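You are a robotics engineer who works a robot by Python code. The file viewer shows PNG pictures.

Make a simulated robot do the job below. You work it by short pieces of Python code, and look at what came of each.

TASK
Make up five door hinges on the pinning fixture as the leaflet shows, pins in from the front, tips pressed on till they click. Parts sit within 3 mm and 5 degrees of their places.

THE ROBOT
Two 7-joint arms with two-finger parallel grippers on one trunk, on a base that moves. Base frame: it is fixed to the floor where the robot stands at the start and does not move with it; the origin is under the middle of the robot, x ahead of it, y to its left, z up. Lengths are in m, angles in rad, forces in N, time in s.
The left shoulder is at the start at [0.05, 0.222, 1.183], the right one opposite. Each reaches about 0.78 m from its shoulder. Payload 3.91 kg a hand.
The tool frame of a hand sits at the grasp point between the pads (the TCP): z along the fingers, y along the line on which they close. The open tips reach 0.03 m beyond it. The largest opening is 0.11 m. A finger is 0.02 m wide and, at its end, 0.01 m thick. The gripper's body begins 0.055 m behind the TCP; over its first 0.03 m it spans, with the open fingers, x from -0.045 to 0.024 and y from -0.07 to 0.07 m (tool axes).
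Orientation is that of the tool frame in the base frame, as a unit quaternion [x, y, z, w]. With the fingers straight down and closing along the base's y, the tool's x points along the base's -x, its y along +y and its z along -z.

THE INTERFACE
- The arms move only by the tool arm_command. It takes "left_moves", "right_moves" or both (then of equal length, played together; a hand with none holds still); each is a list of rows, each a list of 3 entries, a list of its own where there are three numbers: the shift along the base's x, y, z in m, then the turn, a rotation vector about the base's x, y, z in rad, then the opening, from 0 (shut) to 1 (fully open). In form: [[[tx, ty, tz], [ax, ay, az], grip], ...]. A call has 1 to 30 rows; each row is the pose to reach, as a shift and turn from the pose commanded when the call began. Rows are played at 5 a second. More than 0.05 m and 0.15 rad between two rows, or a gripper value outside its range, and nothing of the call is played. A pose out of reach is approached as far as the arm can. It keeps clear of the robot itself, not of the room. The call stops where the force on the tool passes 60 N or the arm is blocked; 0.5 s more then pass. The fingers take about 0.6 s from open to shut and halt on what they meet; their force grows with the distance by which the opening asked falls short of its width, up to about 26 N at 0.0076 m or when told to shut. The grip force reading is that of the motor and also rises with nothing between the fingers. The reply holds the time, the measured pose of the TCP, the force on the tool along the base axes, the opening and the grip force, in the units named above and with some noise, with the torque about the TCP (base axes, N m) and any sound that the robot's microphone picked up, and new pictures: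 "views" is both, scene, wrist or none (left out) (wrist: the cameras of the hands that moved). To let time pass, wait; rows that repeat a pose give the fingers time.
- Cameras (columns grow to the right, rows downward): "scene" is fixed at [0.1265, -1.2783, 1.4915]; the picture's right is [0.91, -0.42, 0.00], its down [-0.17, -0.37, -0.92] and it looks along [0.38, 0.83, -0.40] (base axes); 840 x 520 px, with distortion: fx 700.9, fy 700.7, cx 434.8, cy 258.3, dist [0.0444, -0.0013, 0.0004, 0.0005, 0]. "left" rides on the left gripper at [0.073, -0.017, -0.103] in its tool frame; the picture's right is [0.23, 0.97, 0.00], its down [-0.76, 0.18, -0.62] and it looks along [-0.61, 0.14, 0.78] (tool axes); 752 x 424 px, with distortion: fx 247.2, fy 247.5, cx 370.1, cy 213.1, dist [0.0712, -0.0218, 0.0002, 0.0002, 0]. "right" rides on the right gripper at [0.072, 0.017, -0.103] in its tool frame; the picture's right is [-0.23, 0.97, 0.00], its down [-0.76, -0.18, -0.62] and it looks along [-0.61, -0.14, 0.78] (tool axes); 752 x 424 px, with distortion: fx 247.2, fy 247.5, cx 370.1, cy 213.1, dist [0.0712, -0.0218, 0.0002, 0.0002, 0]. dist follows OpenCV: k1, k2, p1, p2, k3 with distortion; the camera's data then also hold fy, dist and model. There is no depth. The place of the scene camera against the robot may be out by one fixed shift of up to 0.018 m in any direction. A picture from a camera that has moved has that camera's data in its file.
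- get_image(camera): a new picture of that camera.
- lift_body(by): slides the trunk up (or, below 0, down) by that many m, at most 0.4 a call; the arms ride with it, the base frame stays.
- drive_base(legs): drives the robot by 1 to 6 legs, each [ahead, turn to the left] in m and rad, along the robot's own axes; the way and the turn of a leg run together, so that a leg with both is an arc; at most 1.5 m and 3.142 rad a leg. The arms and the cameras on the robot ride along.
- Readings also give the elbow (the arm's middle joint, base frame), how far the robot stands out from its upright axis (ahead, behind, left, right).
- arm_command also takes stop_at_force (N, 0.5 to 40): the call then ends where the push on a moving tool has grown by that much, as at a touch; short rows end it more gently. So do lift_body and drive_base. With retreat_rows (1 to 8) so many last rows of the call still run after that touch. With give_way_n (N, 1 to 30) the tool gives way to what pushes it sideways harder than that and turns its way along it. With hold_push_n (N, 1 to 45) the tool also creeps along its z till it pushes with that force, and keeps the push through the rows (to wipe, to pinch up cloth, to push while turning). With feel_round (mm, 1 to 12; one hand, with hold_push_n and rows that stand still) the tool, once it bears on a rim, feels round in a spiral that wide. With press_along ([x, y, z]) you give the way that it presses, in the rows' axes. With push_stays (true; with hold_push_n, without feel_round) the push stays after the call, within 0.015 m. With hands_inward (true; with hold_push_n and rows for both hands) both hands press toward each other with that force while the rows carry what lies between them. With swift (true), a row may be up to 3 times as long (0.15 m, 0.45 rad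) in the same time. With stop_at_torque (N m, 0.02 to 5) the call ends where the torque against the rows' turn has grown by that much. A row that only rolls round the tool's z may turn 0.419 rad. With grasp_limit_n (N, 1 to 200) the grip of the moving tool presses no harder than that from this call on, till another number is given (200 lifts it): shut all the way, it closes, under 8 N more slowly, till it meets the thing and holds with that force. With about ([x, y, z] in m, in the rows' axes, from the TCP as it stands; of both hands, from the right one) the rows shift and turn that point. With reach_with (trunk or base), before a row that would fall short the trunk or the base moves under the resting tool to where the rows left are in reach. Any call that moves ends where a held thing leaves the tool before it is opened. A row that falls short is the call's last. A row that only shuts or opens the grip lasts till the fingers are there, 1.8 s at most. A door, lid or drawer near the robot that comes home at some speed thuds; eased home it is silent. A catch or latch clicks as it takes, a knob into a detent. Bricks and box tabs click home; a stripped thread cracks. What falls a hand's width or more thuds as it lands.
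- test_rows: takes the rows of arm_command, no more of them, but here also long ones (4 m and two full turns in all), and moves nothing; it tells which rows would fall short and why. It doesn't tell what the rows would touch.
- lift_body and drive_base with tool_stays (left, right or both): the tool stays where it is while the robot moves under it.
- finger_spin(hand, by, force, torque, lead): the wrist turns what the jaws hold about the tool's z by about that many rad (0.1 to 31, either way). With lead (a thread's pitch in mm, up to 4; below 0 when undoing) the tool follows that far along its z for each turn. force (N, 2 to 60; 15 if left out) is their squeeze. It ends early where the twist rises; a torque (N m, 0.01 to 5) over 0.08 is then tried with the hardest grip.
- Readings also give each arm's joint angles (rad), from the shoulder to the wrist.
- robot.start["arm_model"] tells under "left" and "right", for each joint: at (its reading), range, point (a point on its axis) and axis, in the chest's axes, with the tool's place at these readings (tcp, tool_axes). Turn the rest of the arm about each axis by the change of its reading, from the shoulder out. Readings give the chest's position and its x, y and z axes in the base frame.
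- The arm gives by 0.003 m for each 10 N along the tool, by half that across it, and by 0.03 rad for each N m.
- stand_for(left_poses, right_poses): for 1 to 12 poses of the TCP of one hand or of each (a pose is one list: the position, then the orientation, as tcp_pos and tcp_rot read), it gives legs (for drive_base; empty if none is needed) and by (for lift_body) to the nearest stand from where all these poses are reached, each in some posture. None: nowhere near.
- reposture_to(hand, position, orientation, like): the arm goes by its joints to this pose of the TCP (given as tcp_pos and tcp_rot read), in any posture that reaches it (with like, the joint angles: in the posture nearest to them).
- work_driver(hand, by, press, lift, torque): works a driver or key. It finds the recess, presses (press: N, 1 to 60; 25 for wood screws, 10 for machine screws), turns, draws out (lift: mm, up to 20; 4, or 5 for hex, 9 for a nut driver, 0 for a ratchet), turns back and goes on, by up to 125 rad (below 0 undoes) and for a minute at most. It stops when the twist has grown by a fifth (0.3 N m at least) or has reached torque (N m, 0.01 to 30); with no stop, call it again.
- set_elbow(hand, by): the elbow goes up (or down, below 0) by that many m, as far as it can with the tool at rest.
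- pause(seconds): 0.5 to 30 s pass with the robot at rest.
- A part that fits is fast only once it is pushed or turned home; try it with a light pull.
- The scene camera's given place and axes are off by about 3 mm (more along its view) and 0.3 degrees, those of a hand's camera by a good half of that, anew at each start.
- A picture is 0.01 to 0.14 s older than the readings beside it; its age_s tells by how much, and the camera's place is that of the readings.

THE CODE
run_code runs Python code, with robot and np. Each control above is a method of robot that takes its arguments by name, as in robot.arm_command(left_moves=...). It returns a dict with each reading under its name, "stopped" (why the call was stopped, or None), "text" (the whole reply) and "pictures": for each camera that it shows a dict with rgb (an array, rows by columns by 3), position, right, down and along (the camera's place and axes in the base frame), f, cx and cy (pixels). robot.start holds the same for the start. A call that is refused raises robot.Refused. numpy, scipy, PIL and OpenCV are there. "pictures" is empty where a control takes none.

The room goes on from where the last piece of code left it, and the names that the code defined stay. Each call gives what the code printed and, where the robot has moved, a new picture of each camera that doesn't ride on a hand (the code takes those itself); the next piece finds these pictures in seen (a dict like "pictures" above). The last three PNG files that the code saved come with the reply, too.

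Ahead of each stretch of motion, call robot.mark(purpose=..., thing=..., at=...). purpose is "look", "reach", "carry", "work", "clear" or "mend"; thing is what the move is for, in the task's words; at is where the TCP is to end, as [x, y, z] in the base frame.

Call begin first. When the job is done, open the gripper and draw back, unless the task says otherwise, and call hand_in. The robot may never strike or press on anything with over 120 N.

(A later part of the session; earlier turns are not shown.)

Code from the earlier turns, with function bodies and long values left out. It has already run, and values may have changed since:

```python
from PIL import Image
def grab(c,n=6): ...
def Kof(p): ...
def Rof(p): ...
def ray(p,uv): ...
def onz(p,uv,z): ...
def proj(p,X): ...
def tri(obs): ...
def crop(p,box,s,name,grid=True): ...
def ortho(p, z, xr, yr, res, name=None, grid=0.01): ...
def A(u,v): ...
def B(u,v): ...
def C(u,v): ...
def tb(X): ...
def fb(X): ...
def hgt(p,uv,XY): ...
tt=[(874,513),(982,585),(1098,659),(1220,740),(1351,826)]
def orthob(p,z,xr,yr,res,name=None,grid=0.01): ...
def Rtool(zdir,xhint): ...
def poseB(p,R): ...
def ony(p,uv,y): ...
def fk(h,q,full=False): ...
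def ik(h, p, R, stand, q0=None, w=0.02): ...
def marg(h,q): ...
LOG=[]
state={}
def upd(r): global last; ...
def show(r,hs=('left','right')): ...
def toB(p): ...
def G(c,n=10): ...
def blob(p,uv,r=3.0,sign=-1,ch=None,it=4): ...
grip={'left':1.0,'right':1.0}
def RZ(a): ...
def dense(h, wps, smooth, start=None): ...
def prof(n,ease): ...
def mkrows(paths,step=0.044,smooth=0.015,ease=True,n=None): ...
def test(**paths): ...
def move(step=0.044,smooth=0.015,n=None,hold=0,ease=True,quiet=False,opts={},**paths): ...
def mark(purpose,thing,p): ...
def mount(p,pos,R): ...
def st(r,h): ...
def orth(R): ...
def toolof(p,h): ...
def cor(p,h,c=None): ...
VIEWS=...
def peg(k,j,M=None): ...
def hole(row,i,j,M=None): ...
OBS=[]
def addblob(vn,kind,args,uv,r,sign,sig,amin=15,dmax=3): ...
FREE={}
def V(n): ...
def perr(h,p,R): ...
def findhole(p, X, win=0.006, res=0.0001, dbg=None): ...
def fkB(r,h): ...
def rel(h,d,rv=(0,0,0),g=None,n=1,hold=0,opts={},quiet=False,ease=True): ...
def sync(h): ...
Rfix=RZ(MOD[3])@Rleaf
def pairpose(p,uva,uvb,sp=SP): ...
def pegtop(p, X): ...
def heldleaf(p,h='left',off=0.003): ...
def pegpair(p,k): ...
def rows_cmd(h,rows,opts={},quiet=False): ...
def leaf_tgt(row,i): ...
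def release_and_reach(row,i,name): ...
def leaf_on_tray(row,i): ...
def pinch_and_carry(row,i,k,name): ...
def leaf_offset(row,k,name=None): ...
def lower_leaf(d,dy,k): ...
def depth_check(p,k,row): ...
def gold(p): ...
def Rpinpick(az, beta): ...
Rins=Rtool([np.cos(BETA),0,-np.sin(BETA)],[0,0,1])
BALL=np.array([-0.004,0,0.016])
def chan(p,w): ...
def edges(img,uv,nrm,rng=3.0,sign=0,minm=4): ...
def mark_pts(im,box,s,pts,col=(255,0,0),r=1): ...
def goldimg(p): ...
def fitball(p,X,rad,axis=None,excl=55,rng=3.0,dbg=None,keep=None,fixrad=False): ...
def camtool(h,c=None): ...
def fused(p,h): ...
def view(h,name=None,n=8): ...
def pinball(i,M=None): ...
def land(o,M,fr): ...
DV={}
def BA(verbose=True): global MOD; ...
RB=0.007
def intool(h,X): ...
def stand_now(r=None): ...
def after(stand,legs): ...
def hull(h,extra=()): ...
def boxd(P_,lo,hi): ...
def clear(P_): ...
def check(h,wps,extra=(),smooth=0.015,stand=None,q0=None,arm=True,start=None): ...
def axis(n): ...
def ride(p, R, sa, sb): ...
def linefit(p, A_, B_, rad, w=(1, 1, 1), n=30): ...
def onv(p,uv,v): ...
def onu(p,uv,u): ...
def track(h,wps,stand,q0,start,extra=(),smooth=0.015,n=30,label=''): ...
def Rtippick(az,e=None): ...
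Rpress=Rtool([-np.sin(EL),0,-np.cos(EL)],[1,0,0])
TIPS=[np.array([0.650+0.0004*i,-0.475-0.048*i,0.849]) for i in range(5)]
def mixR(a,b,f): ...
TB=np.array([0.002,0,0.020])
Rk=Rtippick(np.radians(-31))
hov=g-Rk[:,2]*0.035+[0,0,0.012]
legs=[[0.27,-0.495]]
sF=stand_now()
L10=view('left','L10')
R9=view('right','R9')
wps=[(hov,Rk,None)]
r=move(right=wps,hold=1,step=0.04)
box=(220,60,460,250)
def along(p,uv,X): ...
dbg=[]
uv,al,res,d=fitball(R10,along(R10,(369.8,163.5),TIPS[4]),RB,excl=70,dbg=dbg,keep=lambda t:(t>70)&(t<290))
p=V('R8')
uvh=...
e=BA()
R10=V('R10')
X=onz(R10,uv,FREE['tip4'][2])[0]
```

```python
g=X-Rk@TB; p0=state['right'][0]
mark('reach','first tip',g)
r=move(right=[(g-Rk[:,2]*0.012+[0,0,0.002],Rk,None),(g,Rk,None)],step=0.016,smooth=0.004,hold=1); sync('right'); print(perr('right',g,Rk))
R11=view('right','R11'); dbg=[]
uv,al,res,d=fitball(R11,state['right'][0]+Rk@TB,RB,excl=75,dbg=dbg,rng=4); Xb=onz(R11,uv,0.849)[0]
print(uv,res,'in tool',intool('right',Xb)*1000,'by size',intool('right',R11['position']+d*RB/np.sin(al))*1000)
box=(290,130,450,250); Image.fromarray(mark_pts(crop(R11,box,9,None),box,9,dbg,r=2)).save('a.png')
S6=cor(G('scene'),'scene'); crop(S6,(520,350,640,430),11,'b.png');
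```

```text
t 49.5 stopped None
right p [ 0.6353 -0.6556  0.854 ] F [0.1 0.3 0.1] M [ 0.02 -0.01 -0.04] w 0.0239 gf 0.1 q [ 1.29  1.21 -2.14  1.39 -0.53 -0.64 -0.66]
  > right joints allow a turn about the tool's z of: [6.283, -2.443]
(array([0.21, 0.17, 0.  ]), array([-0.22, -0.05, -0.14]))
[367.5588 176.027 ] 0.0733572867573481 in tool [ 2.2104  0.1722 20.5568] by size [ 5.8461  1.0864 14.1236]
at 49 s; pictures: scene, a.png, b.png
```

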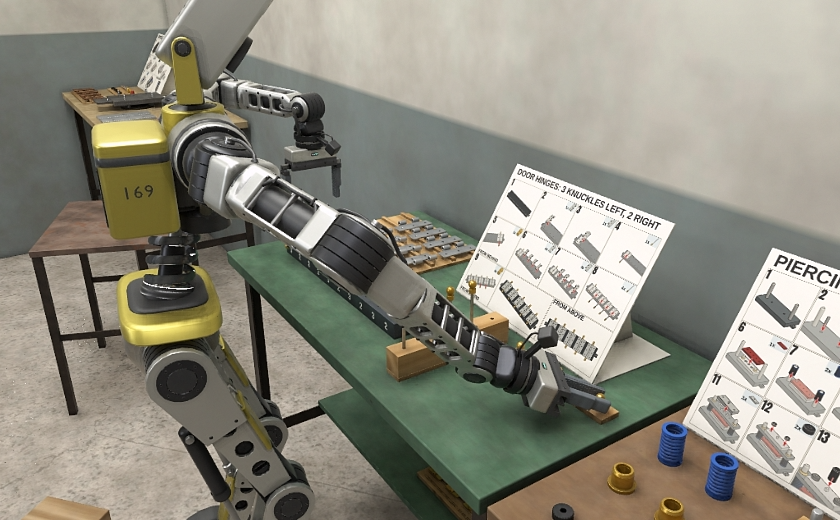

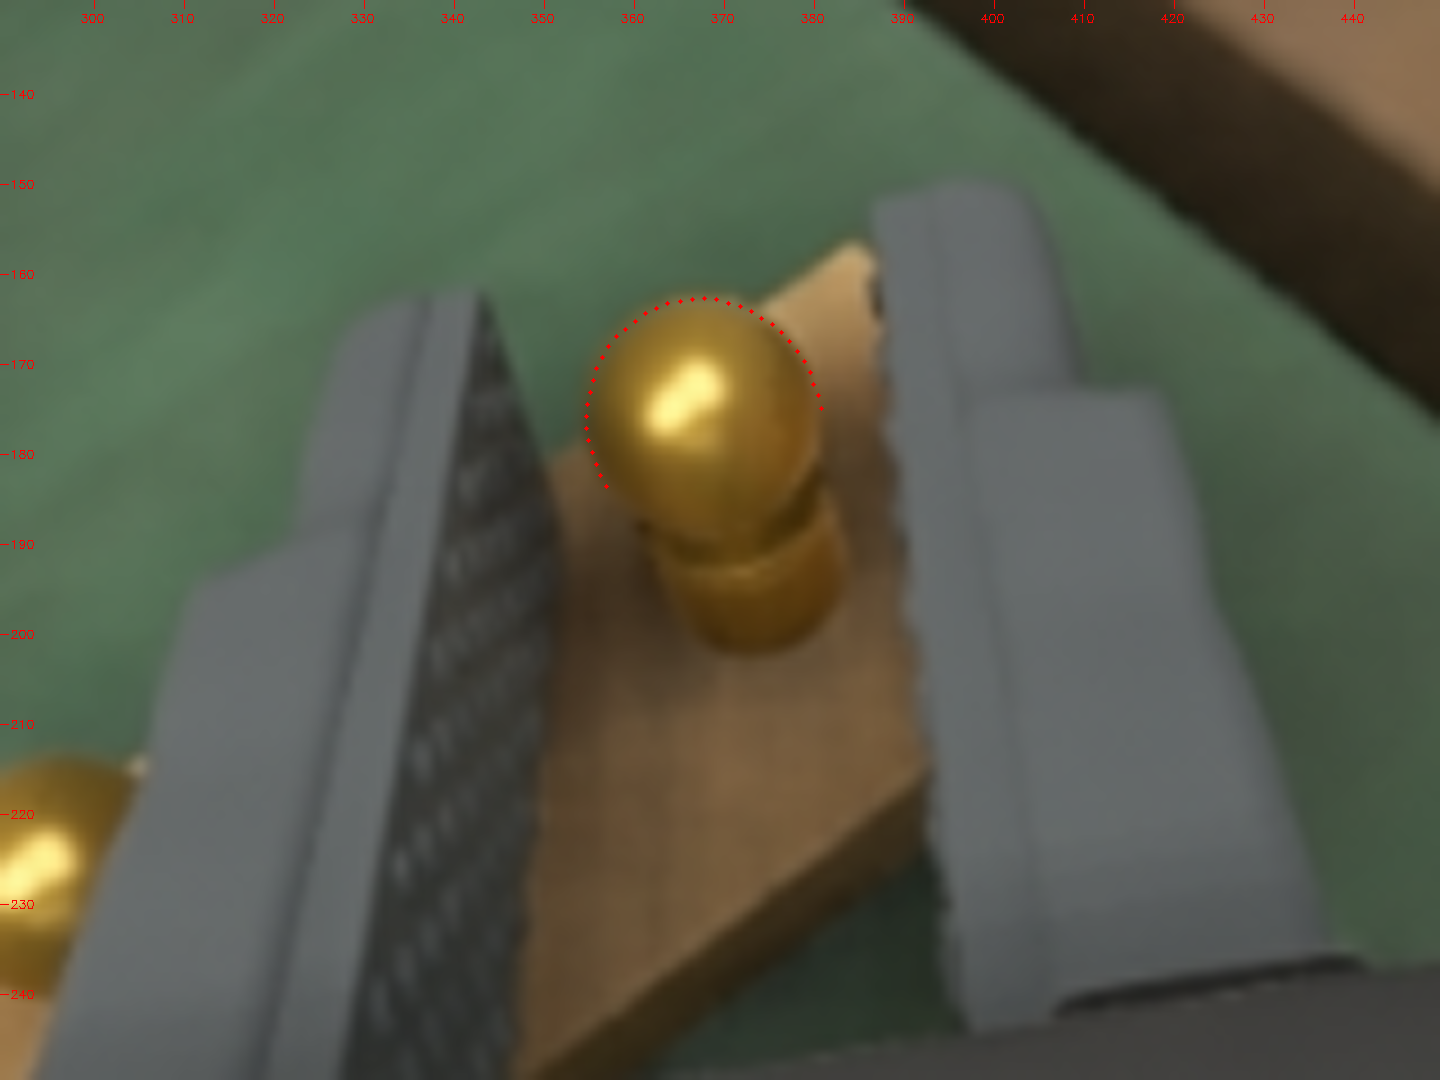

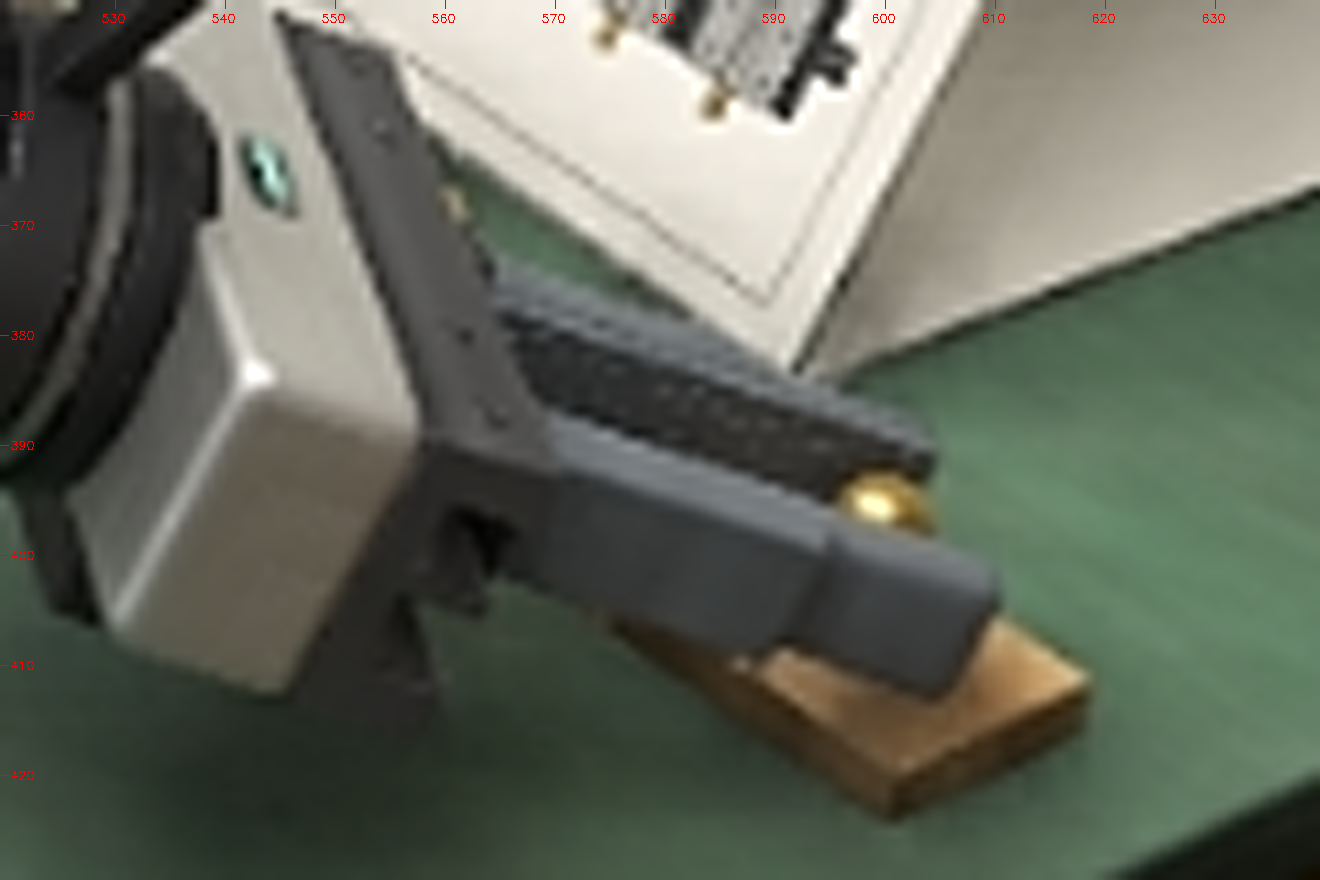

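```python
s=state['right'][1]@(intool('right',Xb)-TB)*0.7
r=rows_cmd('right',[(s,[0,0,0],0.17),(s,[0,0,0],0.0),(s,[0,0,0],0.0)]); sync('right')
R12=view('right','R12')
pp=axis(0)+[0.05+0.010+0.019+0.006,0,0.001]-Rpress@TB
mark('carry','first tip',pp)
r=rel('right',[0,0,0.03],n=2); sync('right')
R13=view('right','R13'); box=(290,130,450,250); crop(R12,box,6,'a.png'); crop(R13,box,6,'b.png')
S6=cor(G('scene'),'scene'); crop(S6,(520,350,640,430),11,'c.png');
sT=after(sF,[[0,0.62]]); pc,Rc=ride(pp+[0,0,0.13],Rpress,sF,sT); p0=state['right'][0]
wps=[(p0+[-0.02,0.03,0.09],mixR(Rk,Rc,0.12),None),(np.array([0.60,-0.47,1.03]),mixR(Rk,Rc,0.45),None),(np.array([0.62,-0.24,1.03]),mixR(Rk,Rc,0.8),None),(pc,Rc,None)]
check('right',wps,smooth=0.03); test(right=wps)
```

```text
t 50.6 stopped None
right p [ 0.6354 -0.6555  0.8539] F [ 0.5  0.1 -0.1] M [0.02 0.01 0.01] w 0.0128 gf 25.7 q [ 1.29  1.21 -2.14  1.39 -0.53 -0.64 -0.66]
  > right joints allow a turn about the tool's z of: [6.283, -2.443]
t 51.6 stopped None
right p [ 0.6352 -0.657   0.8851] F [-0.8 -0.5 -1.2] M [ 0.   -0.03 -0.01] w 0.0128 gf 25.9 q [ 1.38  1.28 -2.13  1.48 -0.45 -0.6  -0.8 ]
  > right joints allow a turn about the tool's z of: [6.283, -2.443]
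{'leaflet': 0.056, 'block': 0.111, 'fixture': 0.127, 'table': 0.043, 'pins': 0.037, 'arm-leaflet': 0.109, 'arm-block': 0.111, 'arm-fixture': 0.231, 'arm-table': 0.074, 'arm-pins': 0.099} ik err 0.0001
q min [ 1.38  0.17 -2.17  1.11 -0.45 -1.57 -1.97] max [ 1.97  1.5  -1.73  2.03  2.1  -0.57 -0.8 ] end elbow [ 0.51 -0.34  1.21]
16 rows: every row is in reach
at 52 s; pictures: scene, a.png, b.png, c.png
```

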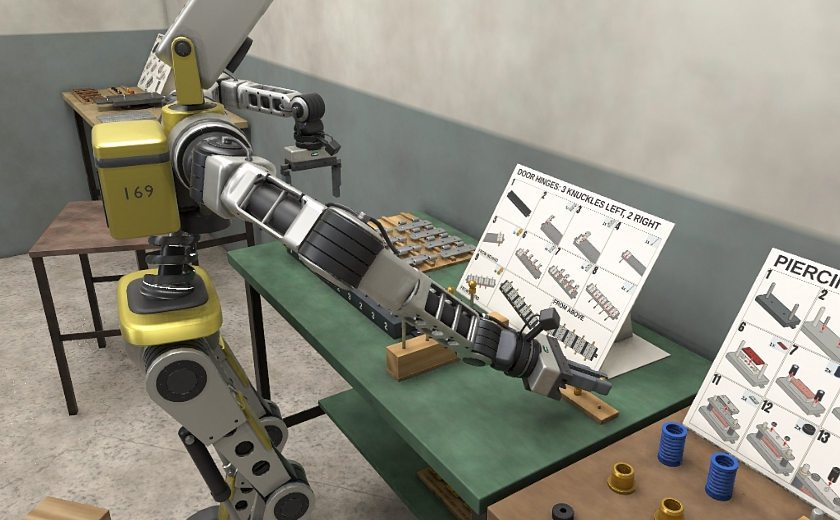

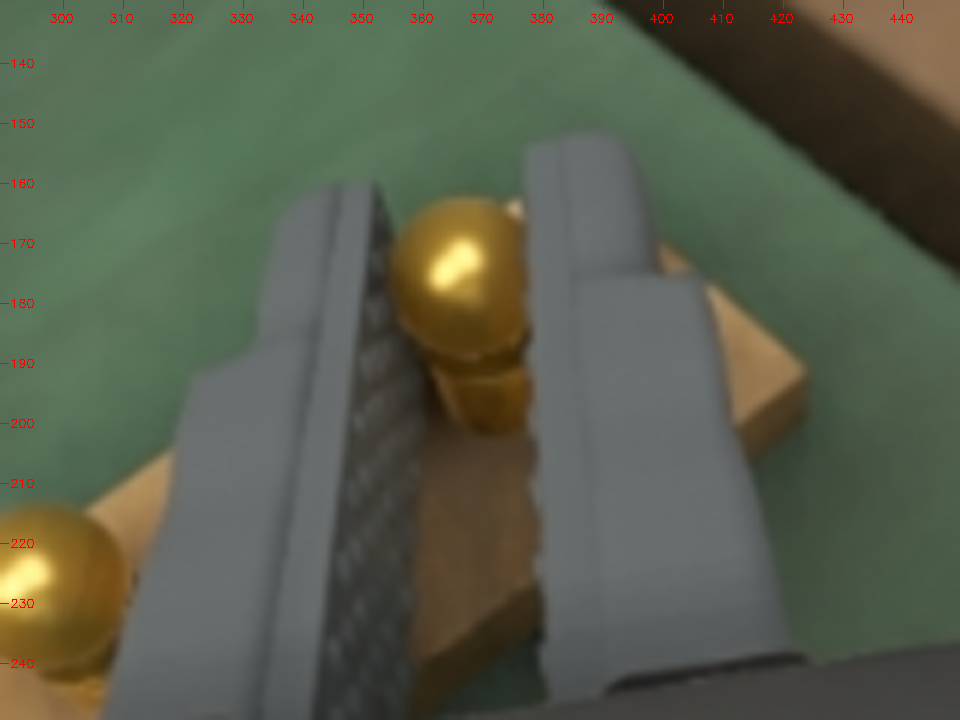

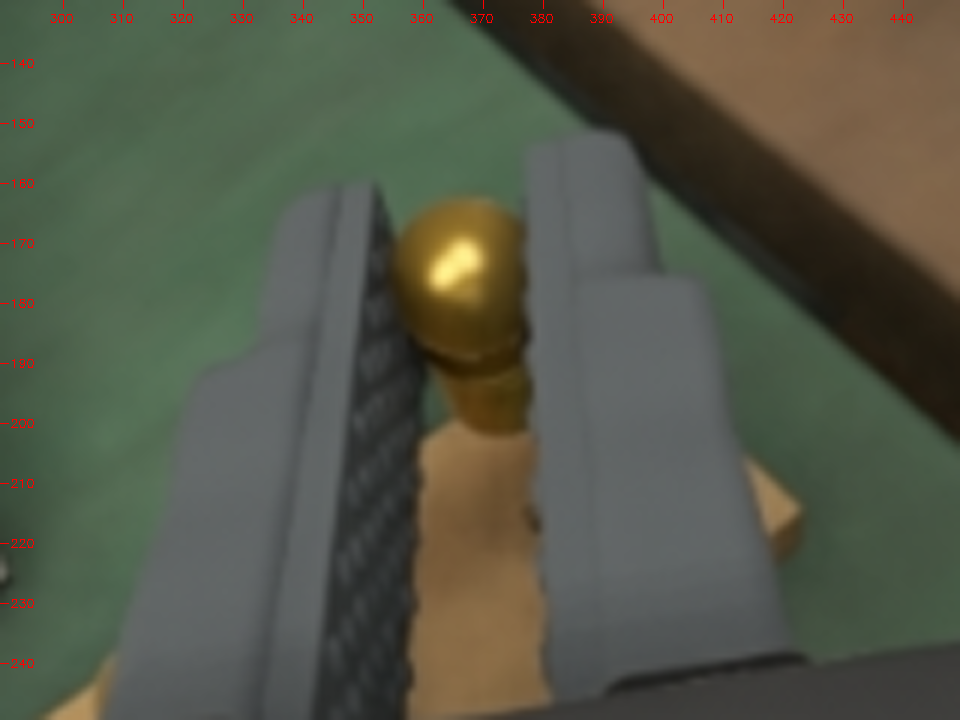

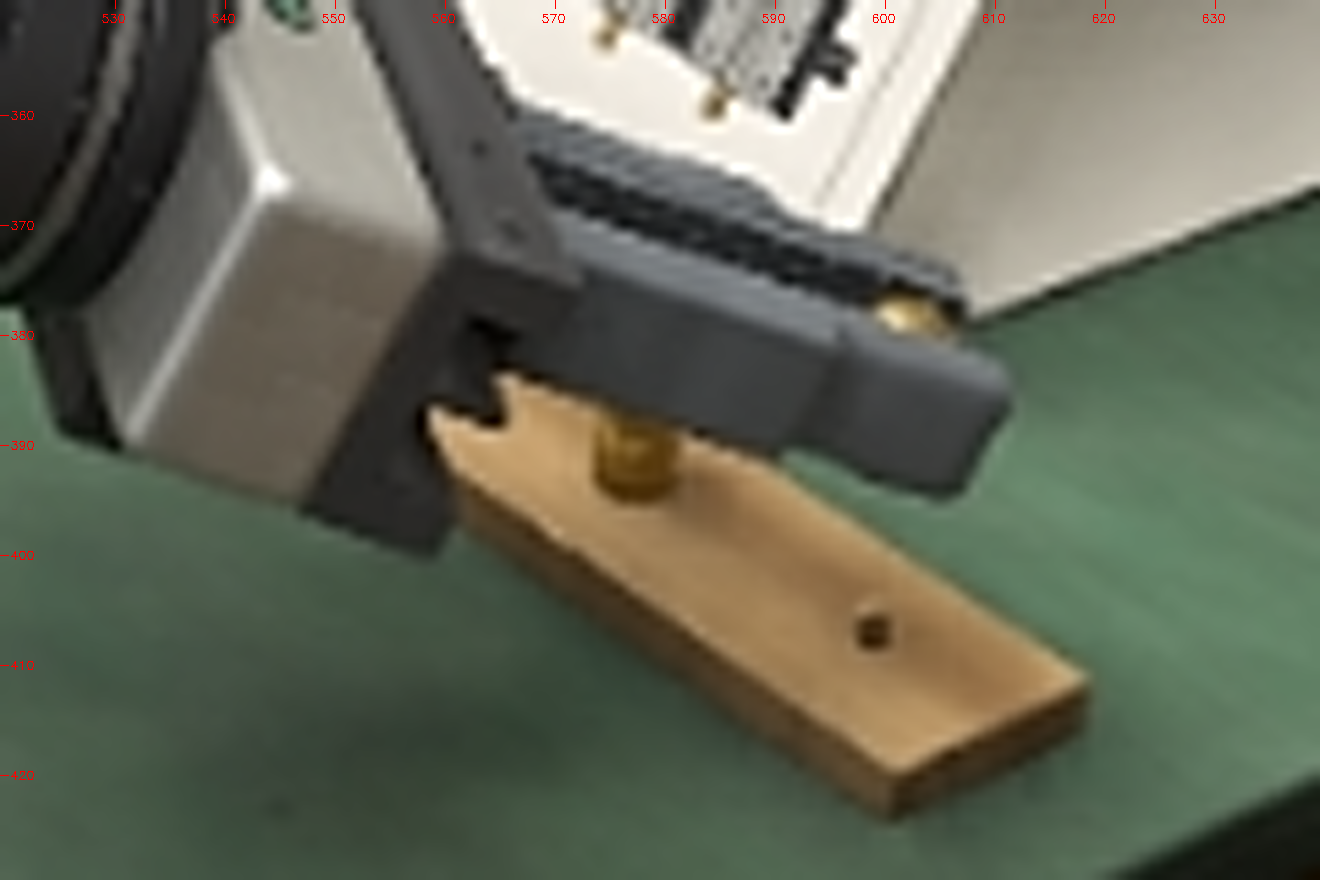

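```python
r=move(right=wps,smooth=0.03); sync('right')
r=upd(robot.drive_base(legs=[[0.0,0.62]])); show(r); sync('left'); sync('right'); sT=stand_now(); print(np.round(sT,3))
Rback=Rfix
pb_=axis(0)+[-0.05-0.022-0.010-0.006,0,0.019]
pl,Rl_=state['left']; pr,Rr_=state['right']
paths=dict(left=[(pb_+[-0.02,0.02,0.04],Rback,0.0),(pb_,Rback,0.0)],right=[(pp+[0.004,0,0.03],Rpress,None),(pp,Rpress,None)])
check('left',paths['left']); check('right',paths['right']); test(**paths)
R14=view('right','R14'); crop(R14,(200,0,560,260),4,'a.png');
```

```text
t 55.2 stopped None
right p [ 0.6742 -0.1204  1.0111] F [ 0.9 -0.1 -0.8] M [-0.01 -0.02  0.01] w 0.0128 gf 25.5 q [ 1.65  0.18 -1.71  1.11  2.08 -1.57 -1.78]
  > right joints allow a turn about the tool's z of: [5.061, -1.222]
t 57.4 stopped None
left p [0.3664 0.347  0.9816] F [0.6 0.4 0.2] M [-0.02 -0.01  0.01] w 0.1101 gf 0.0 q [ 1.57  1.34 -1.63  2.34 -1.61  1.54 -0.39]
right p [0.6356 0.1653 1.0097] F [ 0.3 -0.1 -0.7] M [-0.01 -0.01  0.05] w 0.0128 gf 25.7 q [ 1.65  0.18 -1.71  1.11  2.08 -1.57 -1.78]
[ 0.211 -0.035  0.454  1.185]
{'leaflet': 0.373, 'block': 0.458, 'fixture': 0.013, 'table': 0.027, 'pins': 0.457, 'arm-leaflet': 0.433, 'arm-block': 0.516, 'arm-fixture': 0.146, 'arm-table': 0.187, 'arm-pins': 0.505} ik err 0.0
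q min [ 1.35  0.52 -1.78  2.11 -1.9   1.4  -0.39] max [ 1.57  1.34 -1.63  2.37 -1.61  1.54 -0.35] end elbow [0.33 0.42 1.12]
{'leaflet': 0.295, 'block': 0.474, 'fixture': 0.021, 'table': 0.026, 'pins': 0.486, 'arm-leaflet': 0.191, 'arm-block': 0.325, 'arm-fixture': 0.161, 'arm-table': 0.174, 'arm-pins': 0.281} ik err 0.0
q min [ 1.43  0.12 -1.8   0.99  1.97 -1.57 -1.9 ] max [ 1.65  0.18 -1.71  1.11  2.07 -1.39 -1.78] end elbow [ 0.63 -0.1   1.14]
8 rows: every row is in reach
at 57 s; pictures: scene, a.png
```

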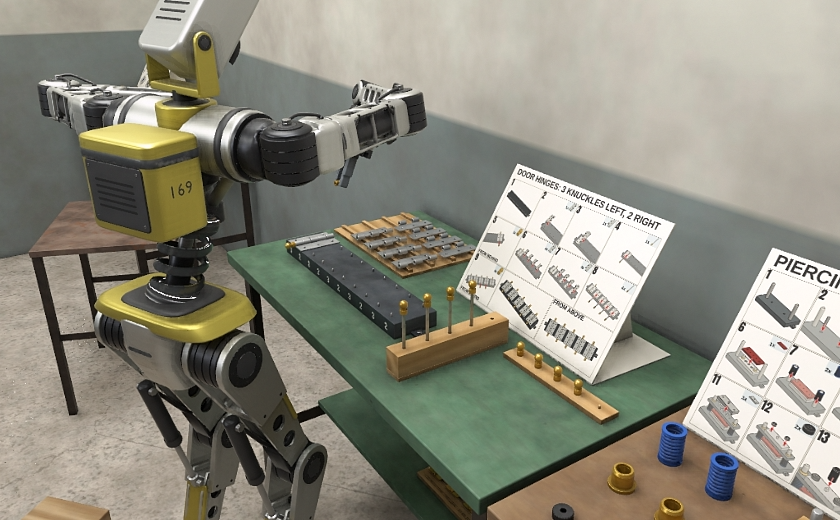

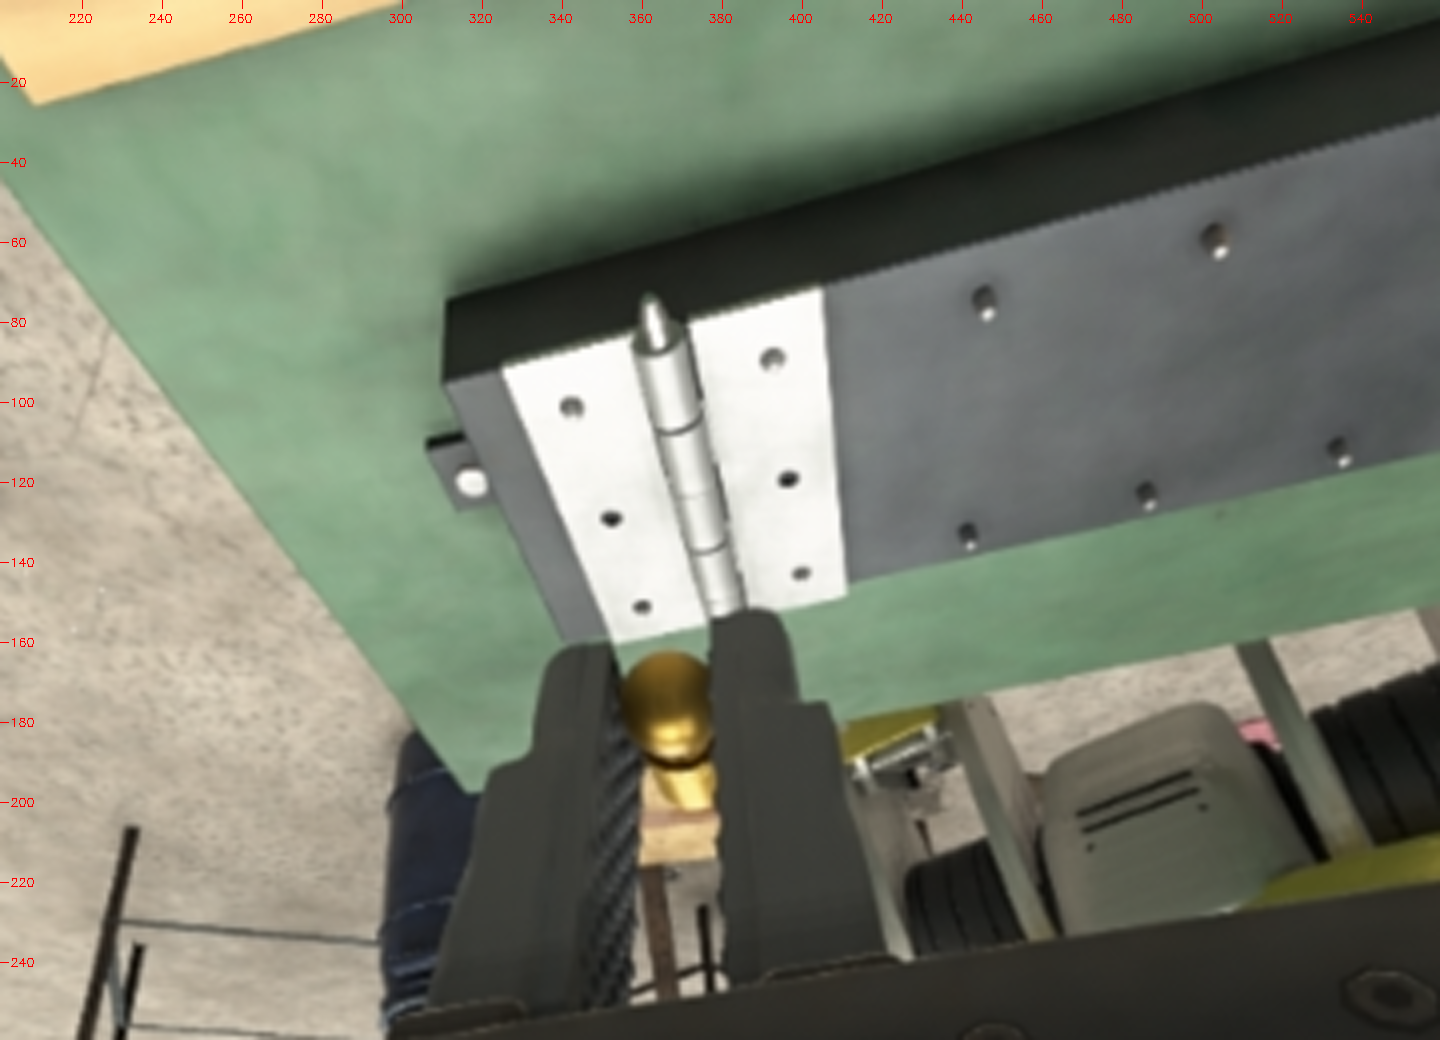

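```python
mark('carry','first tip',pp)
r=move(**paths,hold=1,smooth=0.01); sync('left'); sync('right'); print(perr('left',pb_,Rback),perr('right',pp,Rpress))
R15=view('right','R15'); crop(R15,(250,100,520,260),5,'a.png')
L11=view('left','L11'); crop(L11,(90,60,420,240),5,'b.png')
S7=cor(G('scene'),'scene'); crop(S7,(260,200,380,270),12,'c.png');
```

```text
t 59.4 stopped None
left p [0.4602 0.1658 0.878 ] F [-0.2 -0.9 -0.3] M [-0.01  0.01 -0.01] w 0.0 gf 20.4 q [ 1.33  0.52 -1.76  2.1  -1.91  1.41 -0.4 ]
right p [0.6373 0.1646 0.88  ] F [ 0.1 -0.2 -0.7] M [-0.03 -0.   -0.04] w 0.0128 gf 25.4 q [ 1.41  0.13 -1.78  0.98  1.94 -1.4  -1.89]
  > left joints allow a turn about the tool's z of: [2.618, -3.665]
  > right joints allow a turn about the tool's z of: [5.061, -1.047]
(array([ 0.68,  0.7 , -0.28]), array([-0.21,  0.13, -0.19])) (array([-0.35,  0.4 , -0.26]), array([-0.11, -0.13, -0.24]))
at 59 s; pictures: scene, a.png, b.png, c.png
```

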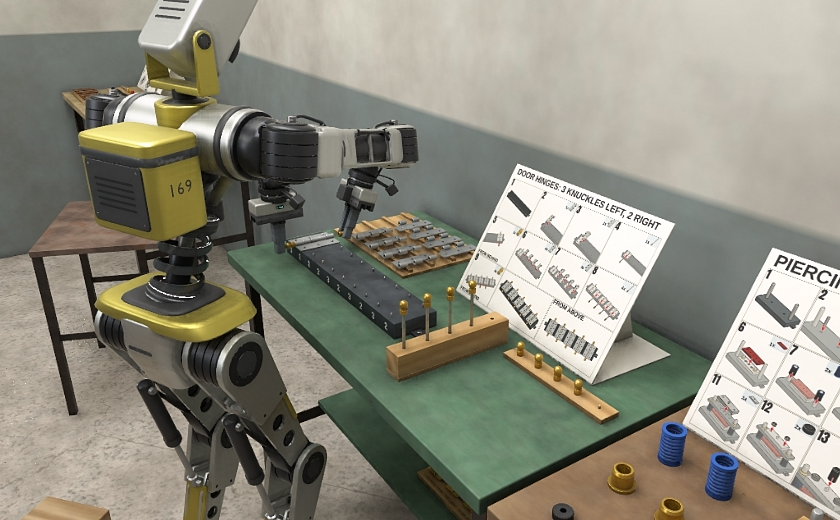

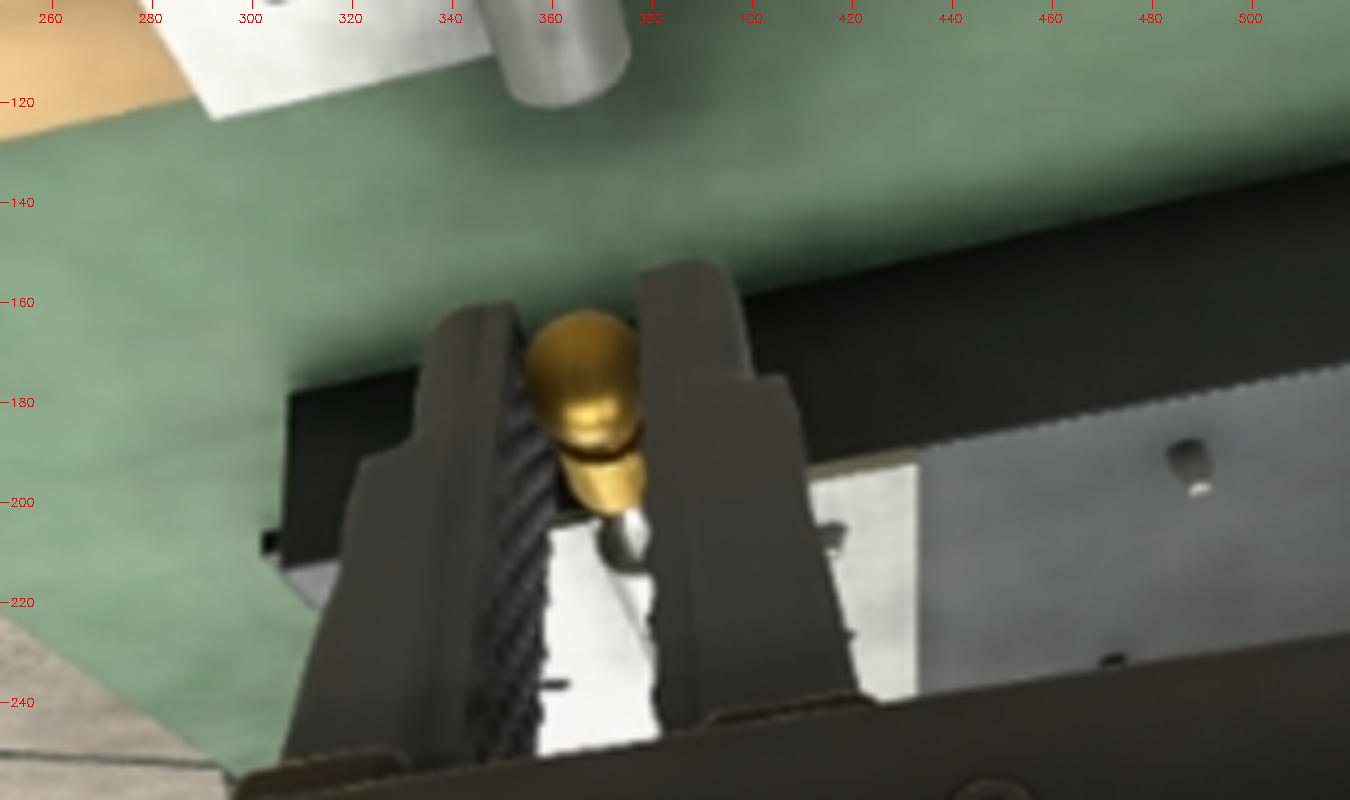

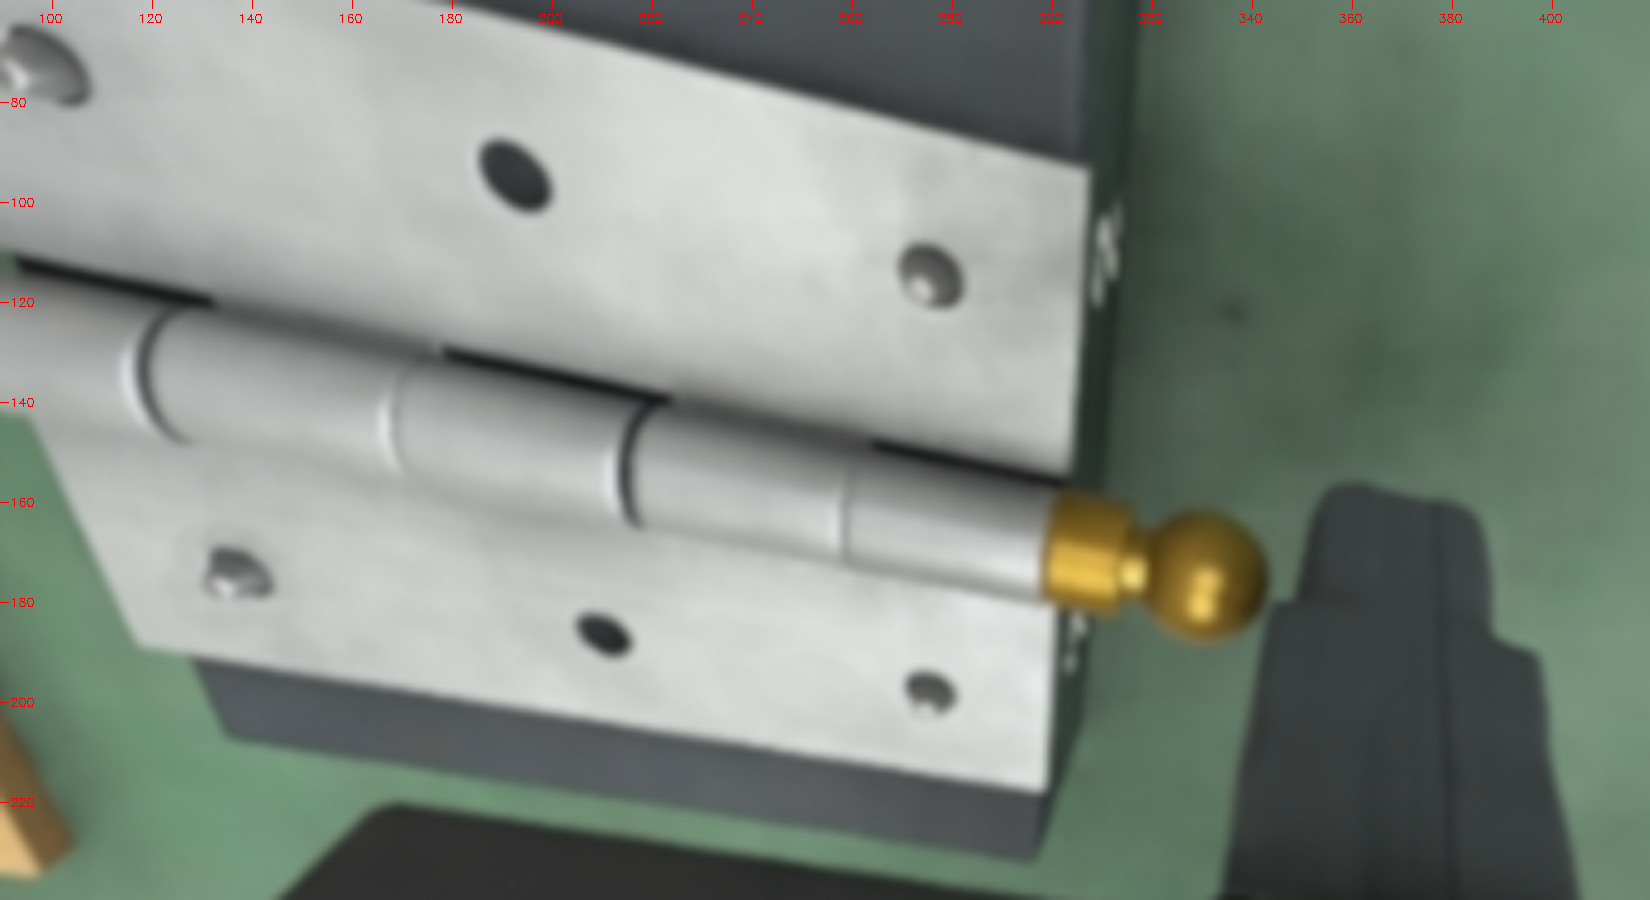

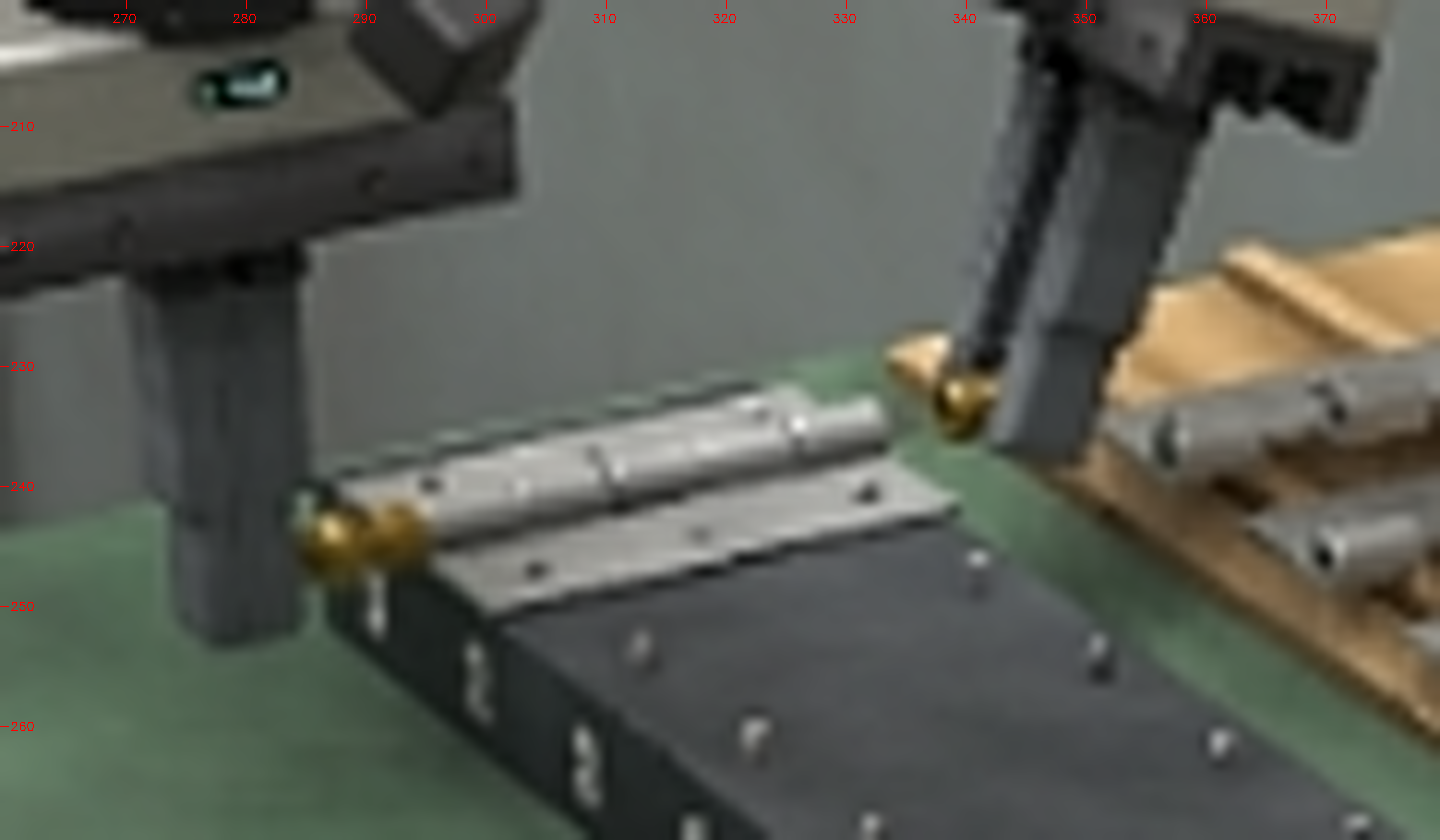

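```python
def circ(c,r,n=24,ax=0):
    a=np.linspace(0,2*np.pi,n,endpoint=False); return np.array(c)+r*np.c_[0*a,np.cos(a),np.sin(a)]
ax0=axis(0)+[0,0,0.001]
def overlay(p,box,s,name,ax0,tipball=None):
    im=crop(p,box,s,None)
    mark_pts(im,box,s,proj(p,circ(ax0+[0.05,0,0],0.0061)),(255,0,0),2)
    mark_pts(im,box,s,proj(p,[ax0+[x,0,0] for x in np.arange(0.05,0.0901,0.005)]),(255,0,255),2)
    if tipball is not None:
        mark_pts(im,box,s,proj(p,circ(tipball+[-0.019,0,0],0.0062)),(0,255,255),2); mark_pts(im,box,s,proj(p,[tipball]),(0,255,255),3)
    Image.fromarray(im).save(name)
tbw=state['right'][0]+state['right'][1]@TB; print(tbw,ax0)
overlay(R15,(340,150,410,230),13,'a.png',ax0,tbw); overlay(L11,(0,70,130,170),10,'b.png',ax0,tbw); overlay(S7,(315,220,360,250),28,'c.png',ax0,tbw)
```

```text
[0.6322 0.1656 0.8603] [0.5475 0.1652 0.8606]
at 59 s; pictures: a.png, b.png, c.png
```

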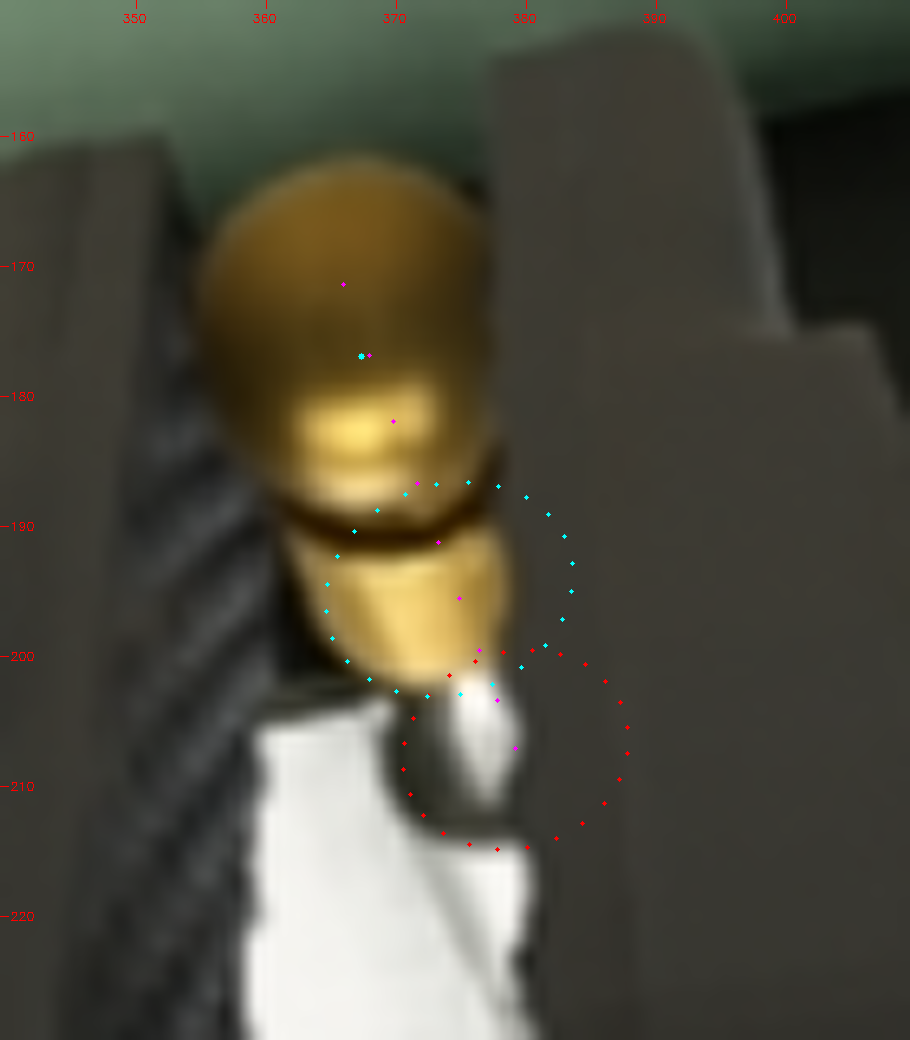

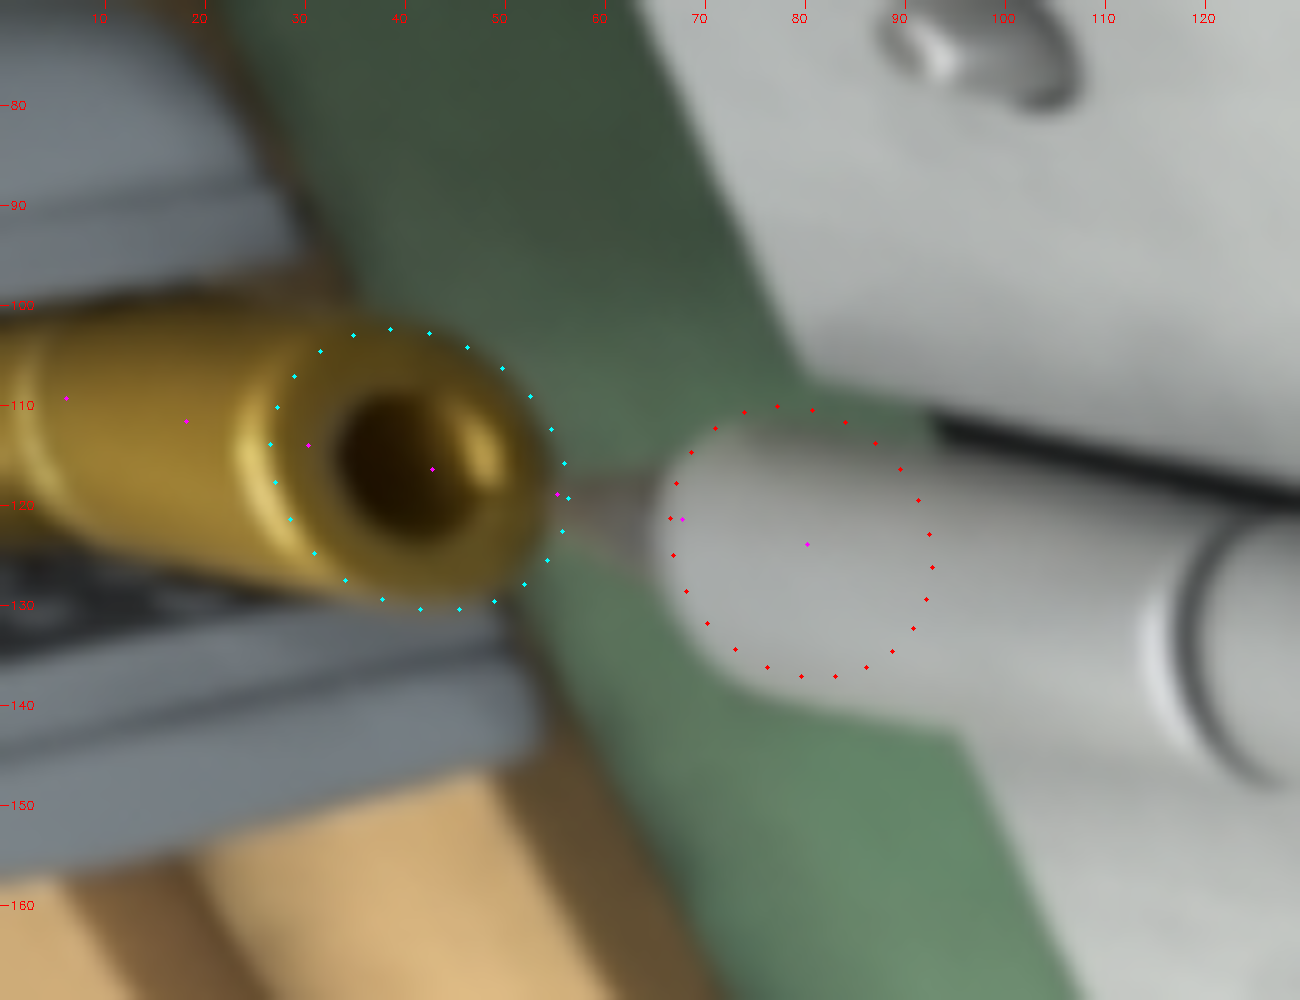

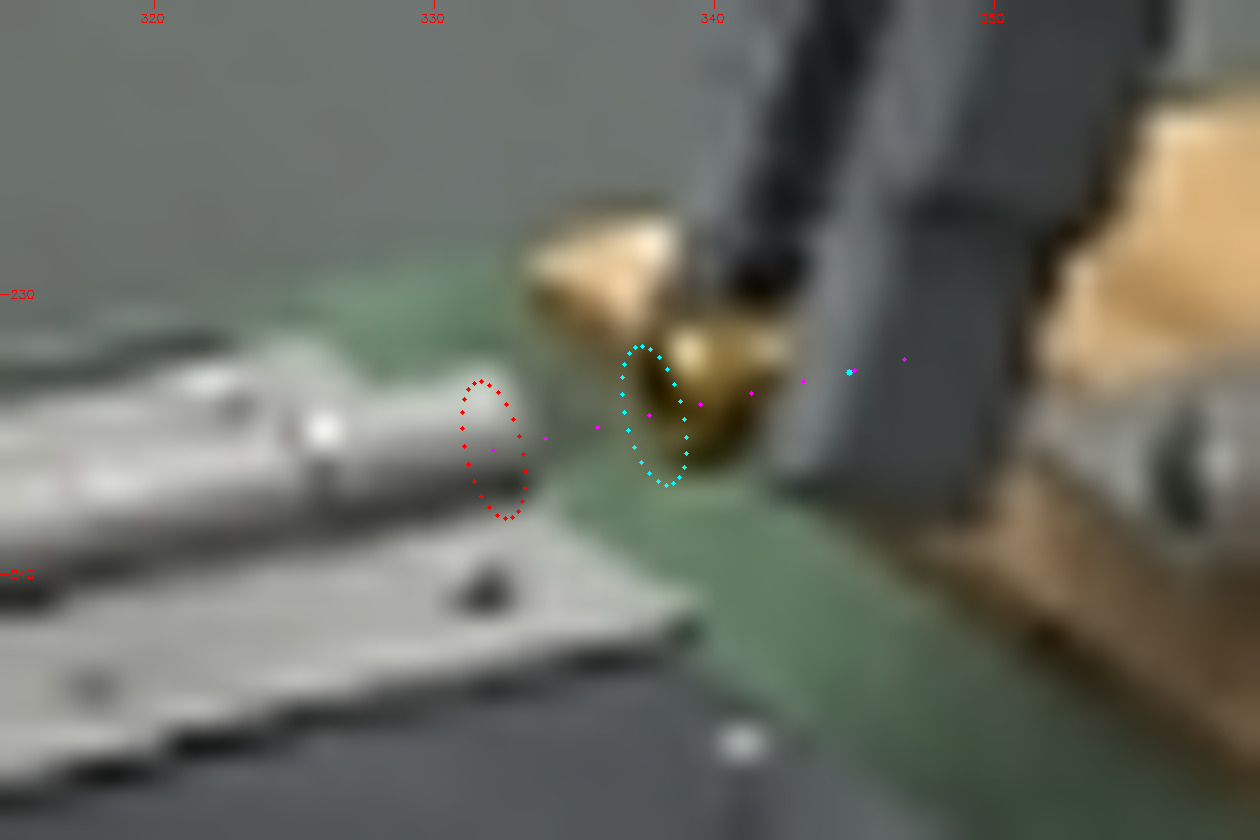

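```python
def both(rowsL,rowsR,opts={},quiet=False):
    f=lambda rows,h:[[fb(np.array(d,float)).tolist(),[0,0,0],float(grip[h])] for d in rows]
    r=upd(robot.arm_command(left_moves=f(rowsL,'left'),right_moves=f(rowsR,'right'),**opts)); LOG.append(r['text'])
    if not quiet: show(r)
    return r
mark('work','first tip',state['right'][0]+[-0.016,0.001,0.0005])
c=np.array([0,0.0009,0.0005])
r=both([[x,-0.0005,0.0005] for x in (0.002,0.0035,0.005,0.0062,0.0074)],[c+[-x,0,0] for x in (0.002,0.004,0.005,0.006,0.007)],dict(stop_at_force=3)); sync('left'); sync('right')
L12=view('left','L12'); crop(L12,(0,70,420,210),4,'a.png')
```

```text
t 61.0 stopped stopped in row 5 (left hand): the force on the tool changed by as much as was asked; the commanded pose now lies on the row's line, as far along as the tool got
left p [0.4647 0.1647 0.8795] F [-1.6  0.1  0.4] M [0.02 0.02 0.02] w 0.0 gf 20.1 q [ 1.34  0.52 -1.76  2.08 -1.9   1.41 -0.41]
right p [0.632  0.1654 0.8814] F [-0.7  0.  -0.7] M [-0.   -0.01  0.01] w 0.0128 gf 26.0 q [ 1.41  0.13 -1.78  1.01  1.93 -1.4  -1.87]
  > left joints allow a turn about the tool's z of: [2.618, -3.665]
  > right joints allow a turn about the tool's z of: [5.061, -1.047]
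  > stopped in row 5 (left hand): the force on the tool changed by as much as was asked; the commanded pose now lies on the row's line, as far along as the tool got
at 61 s; pictures: scene, a.png
```

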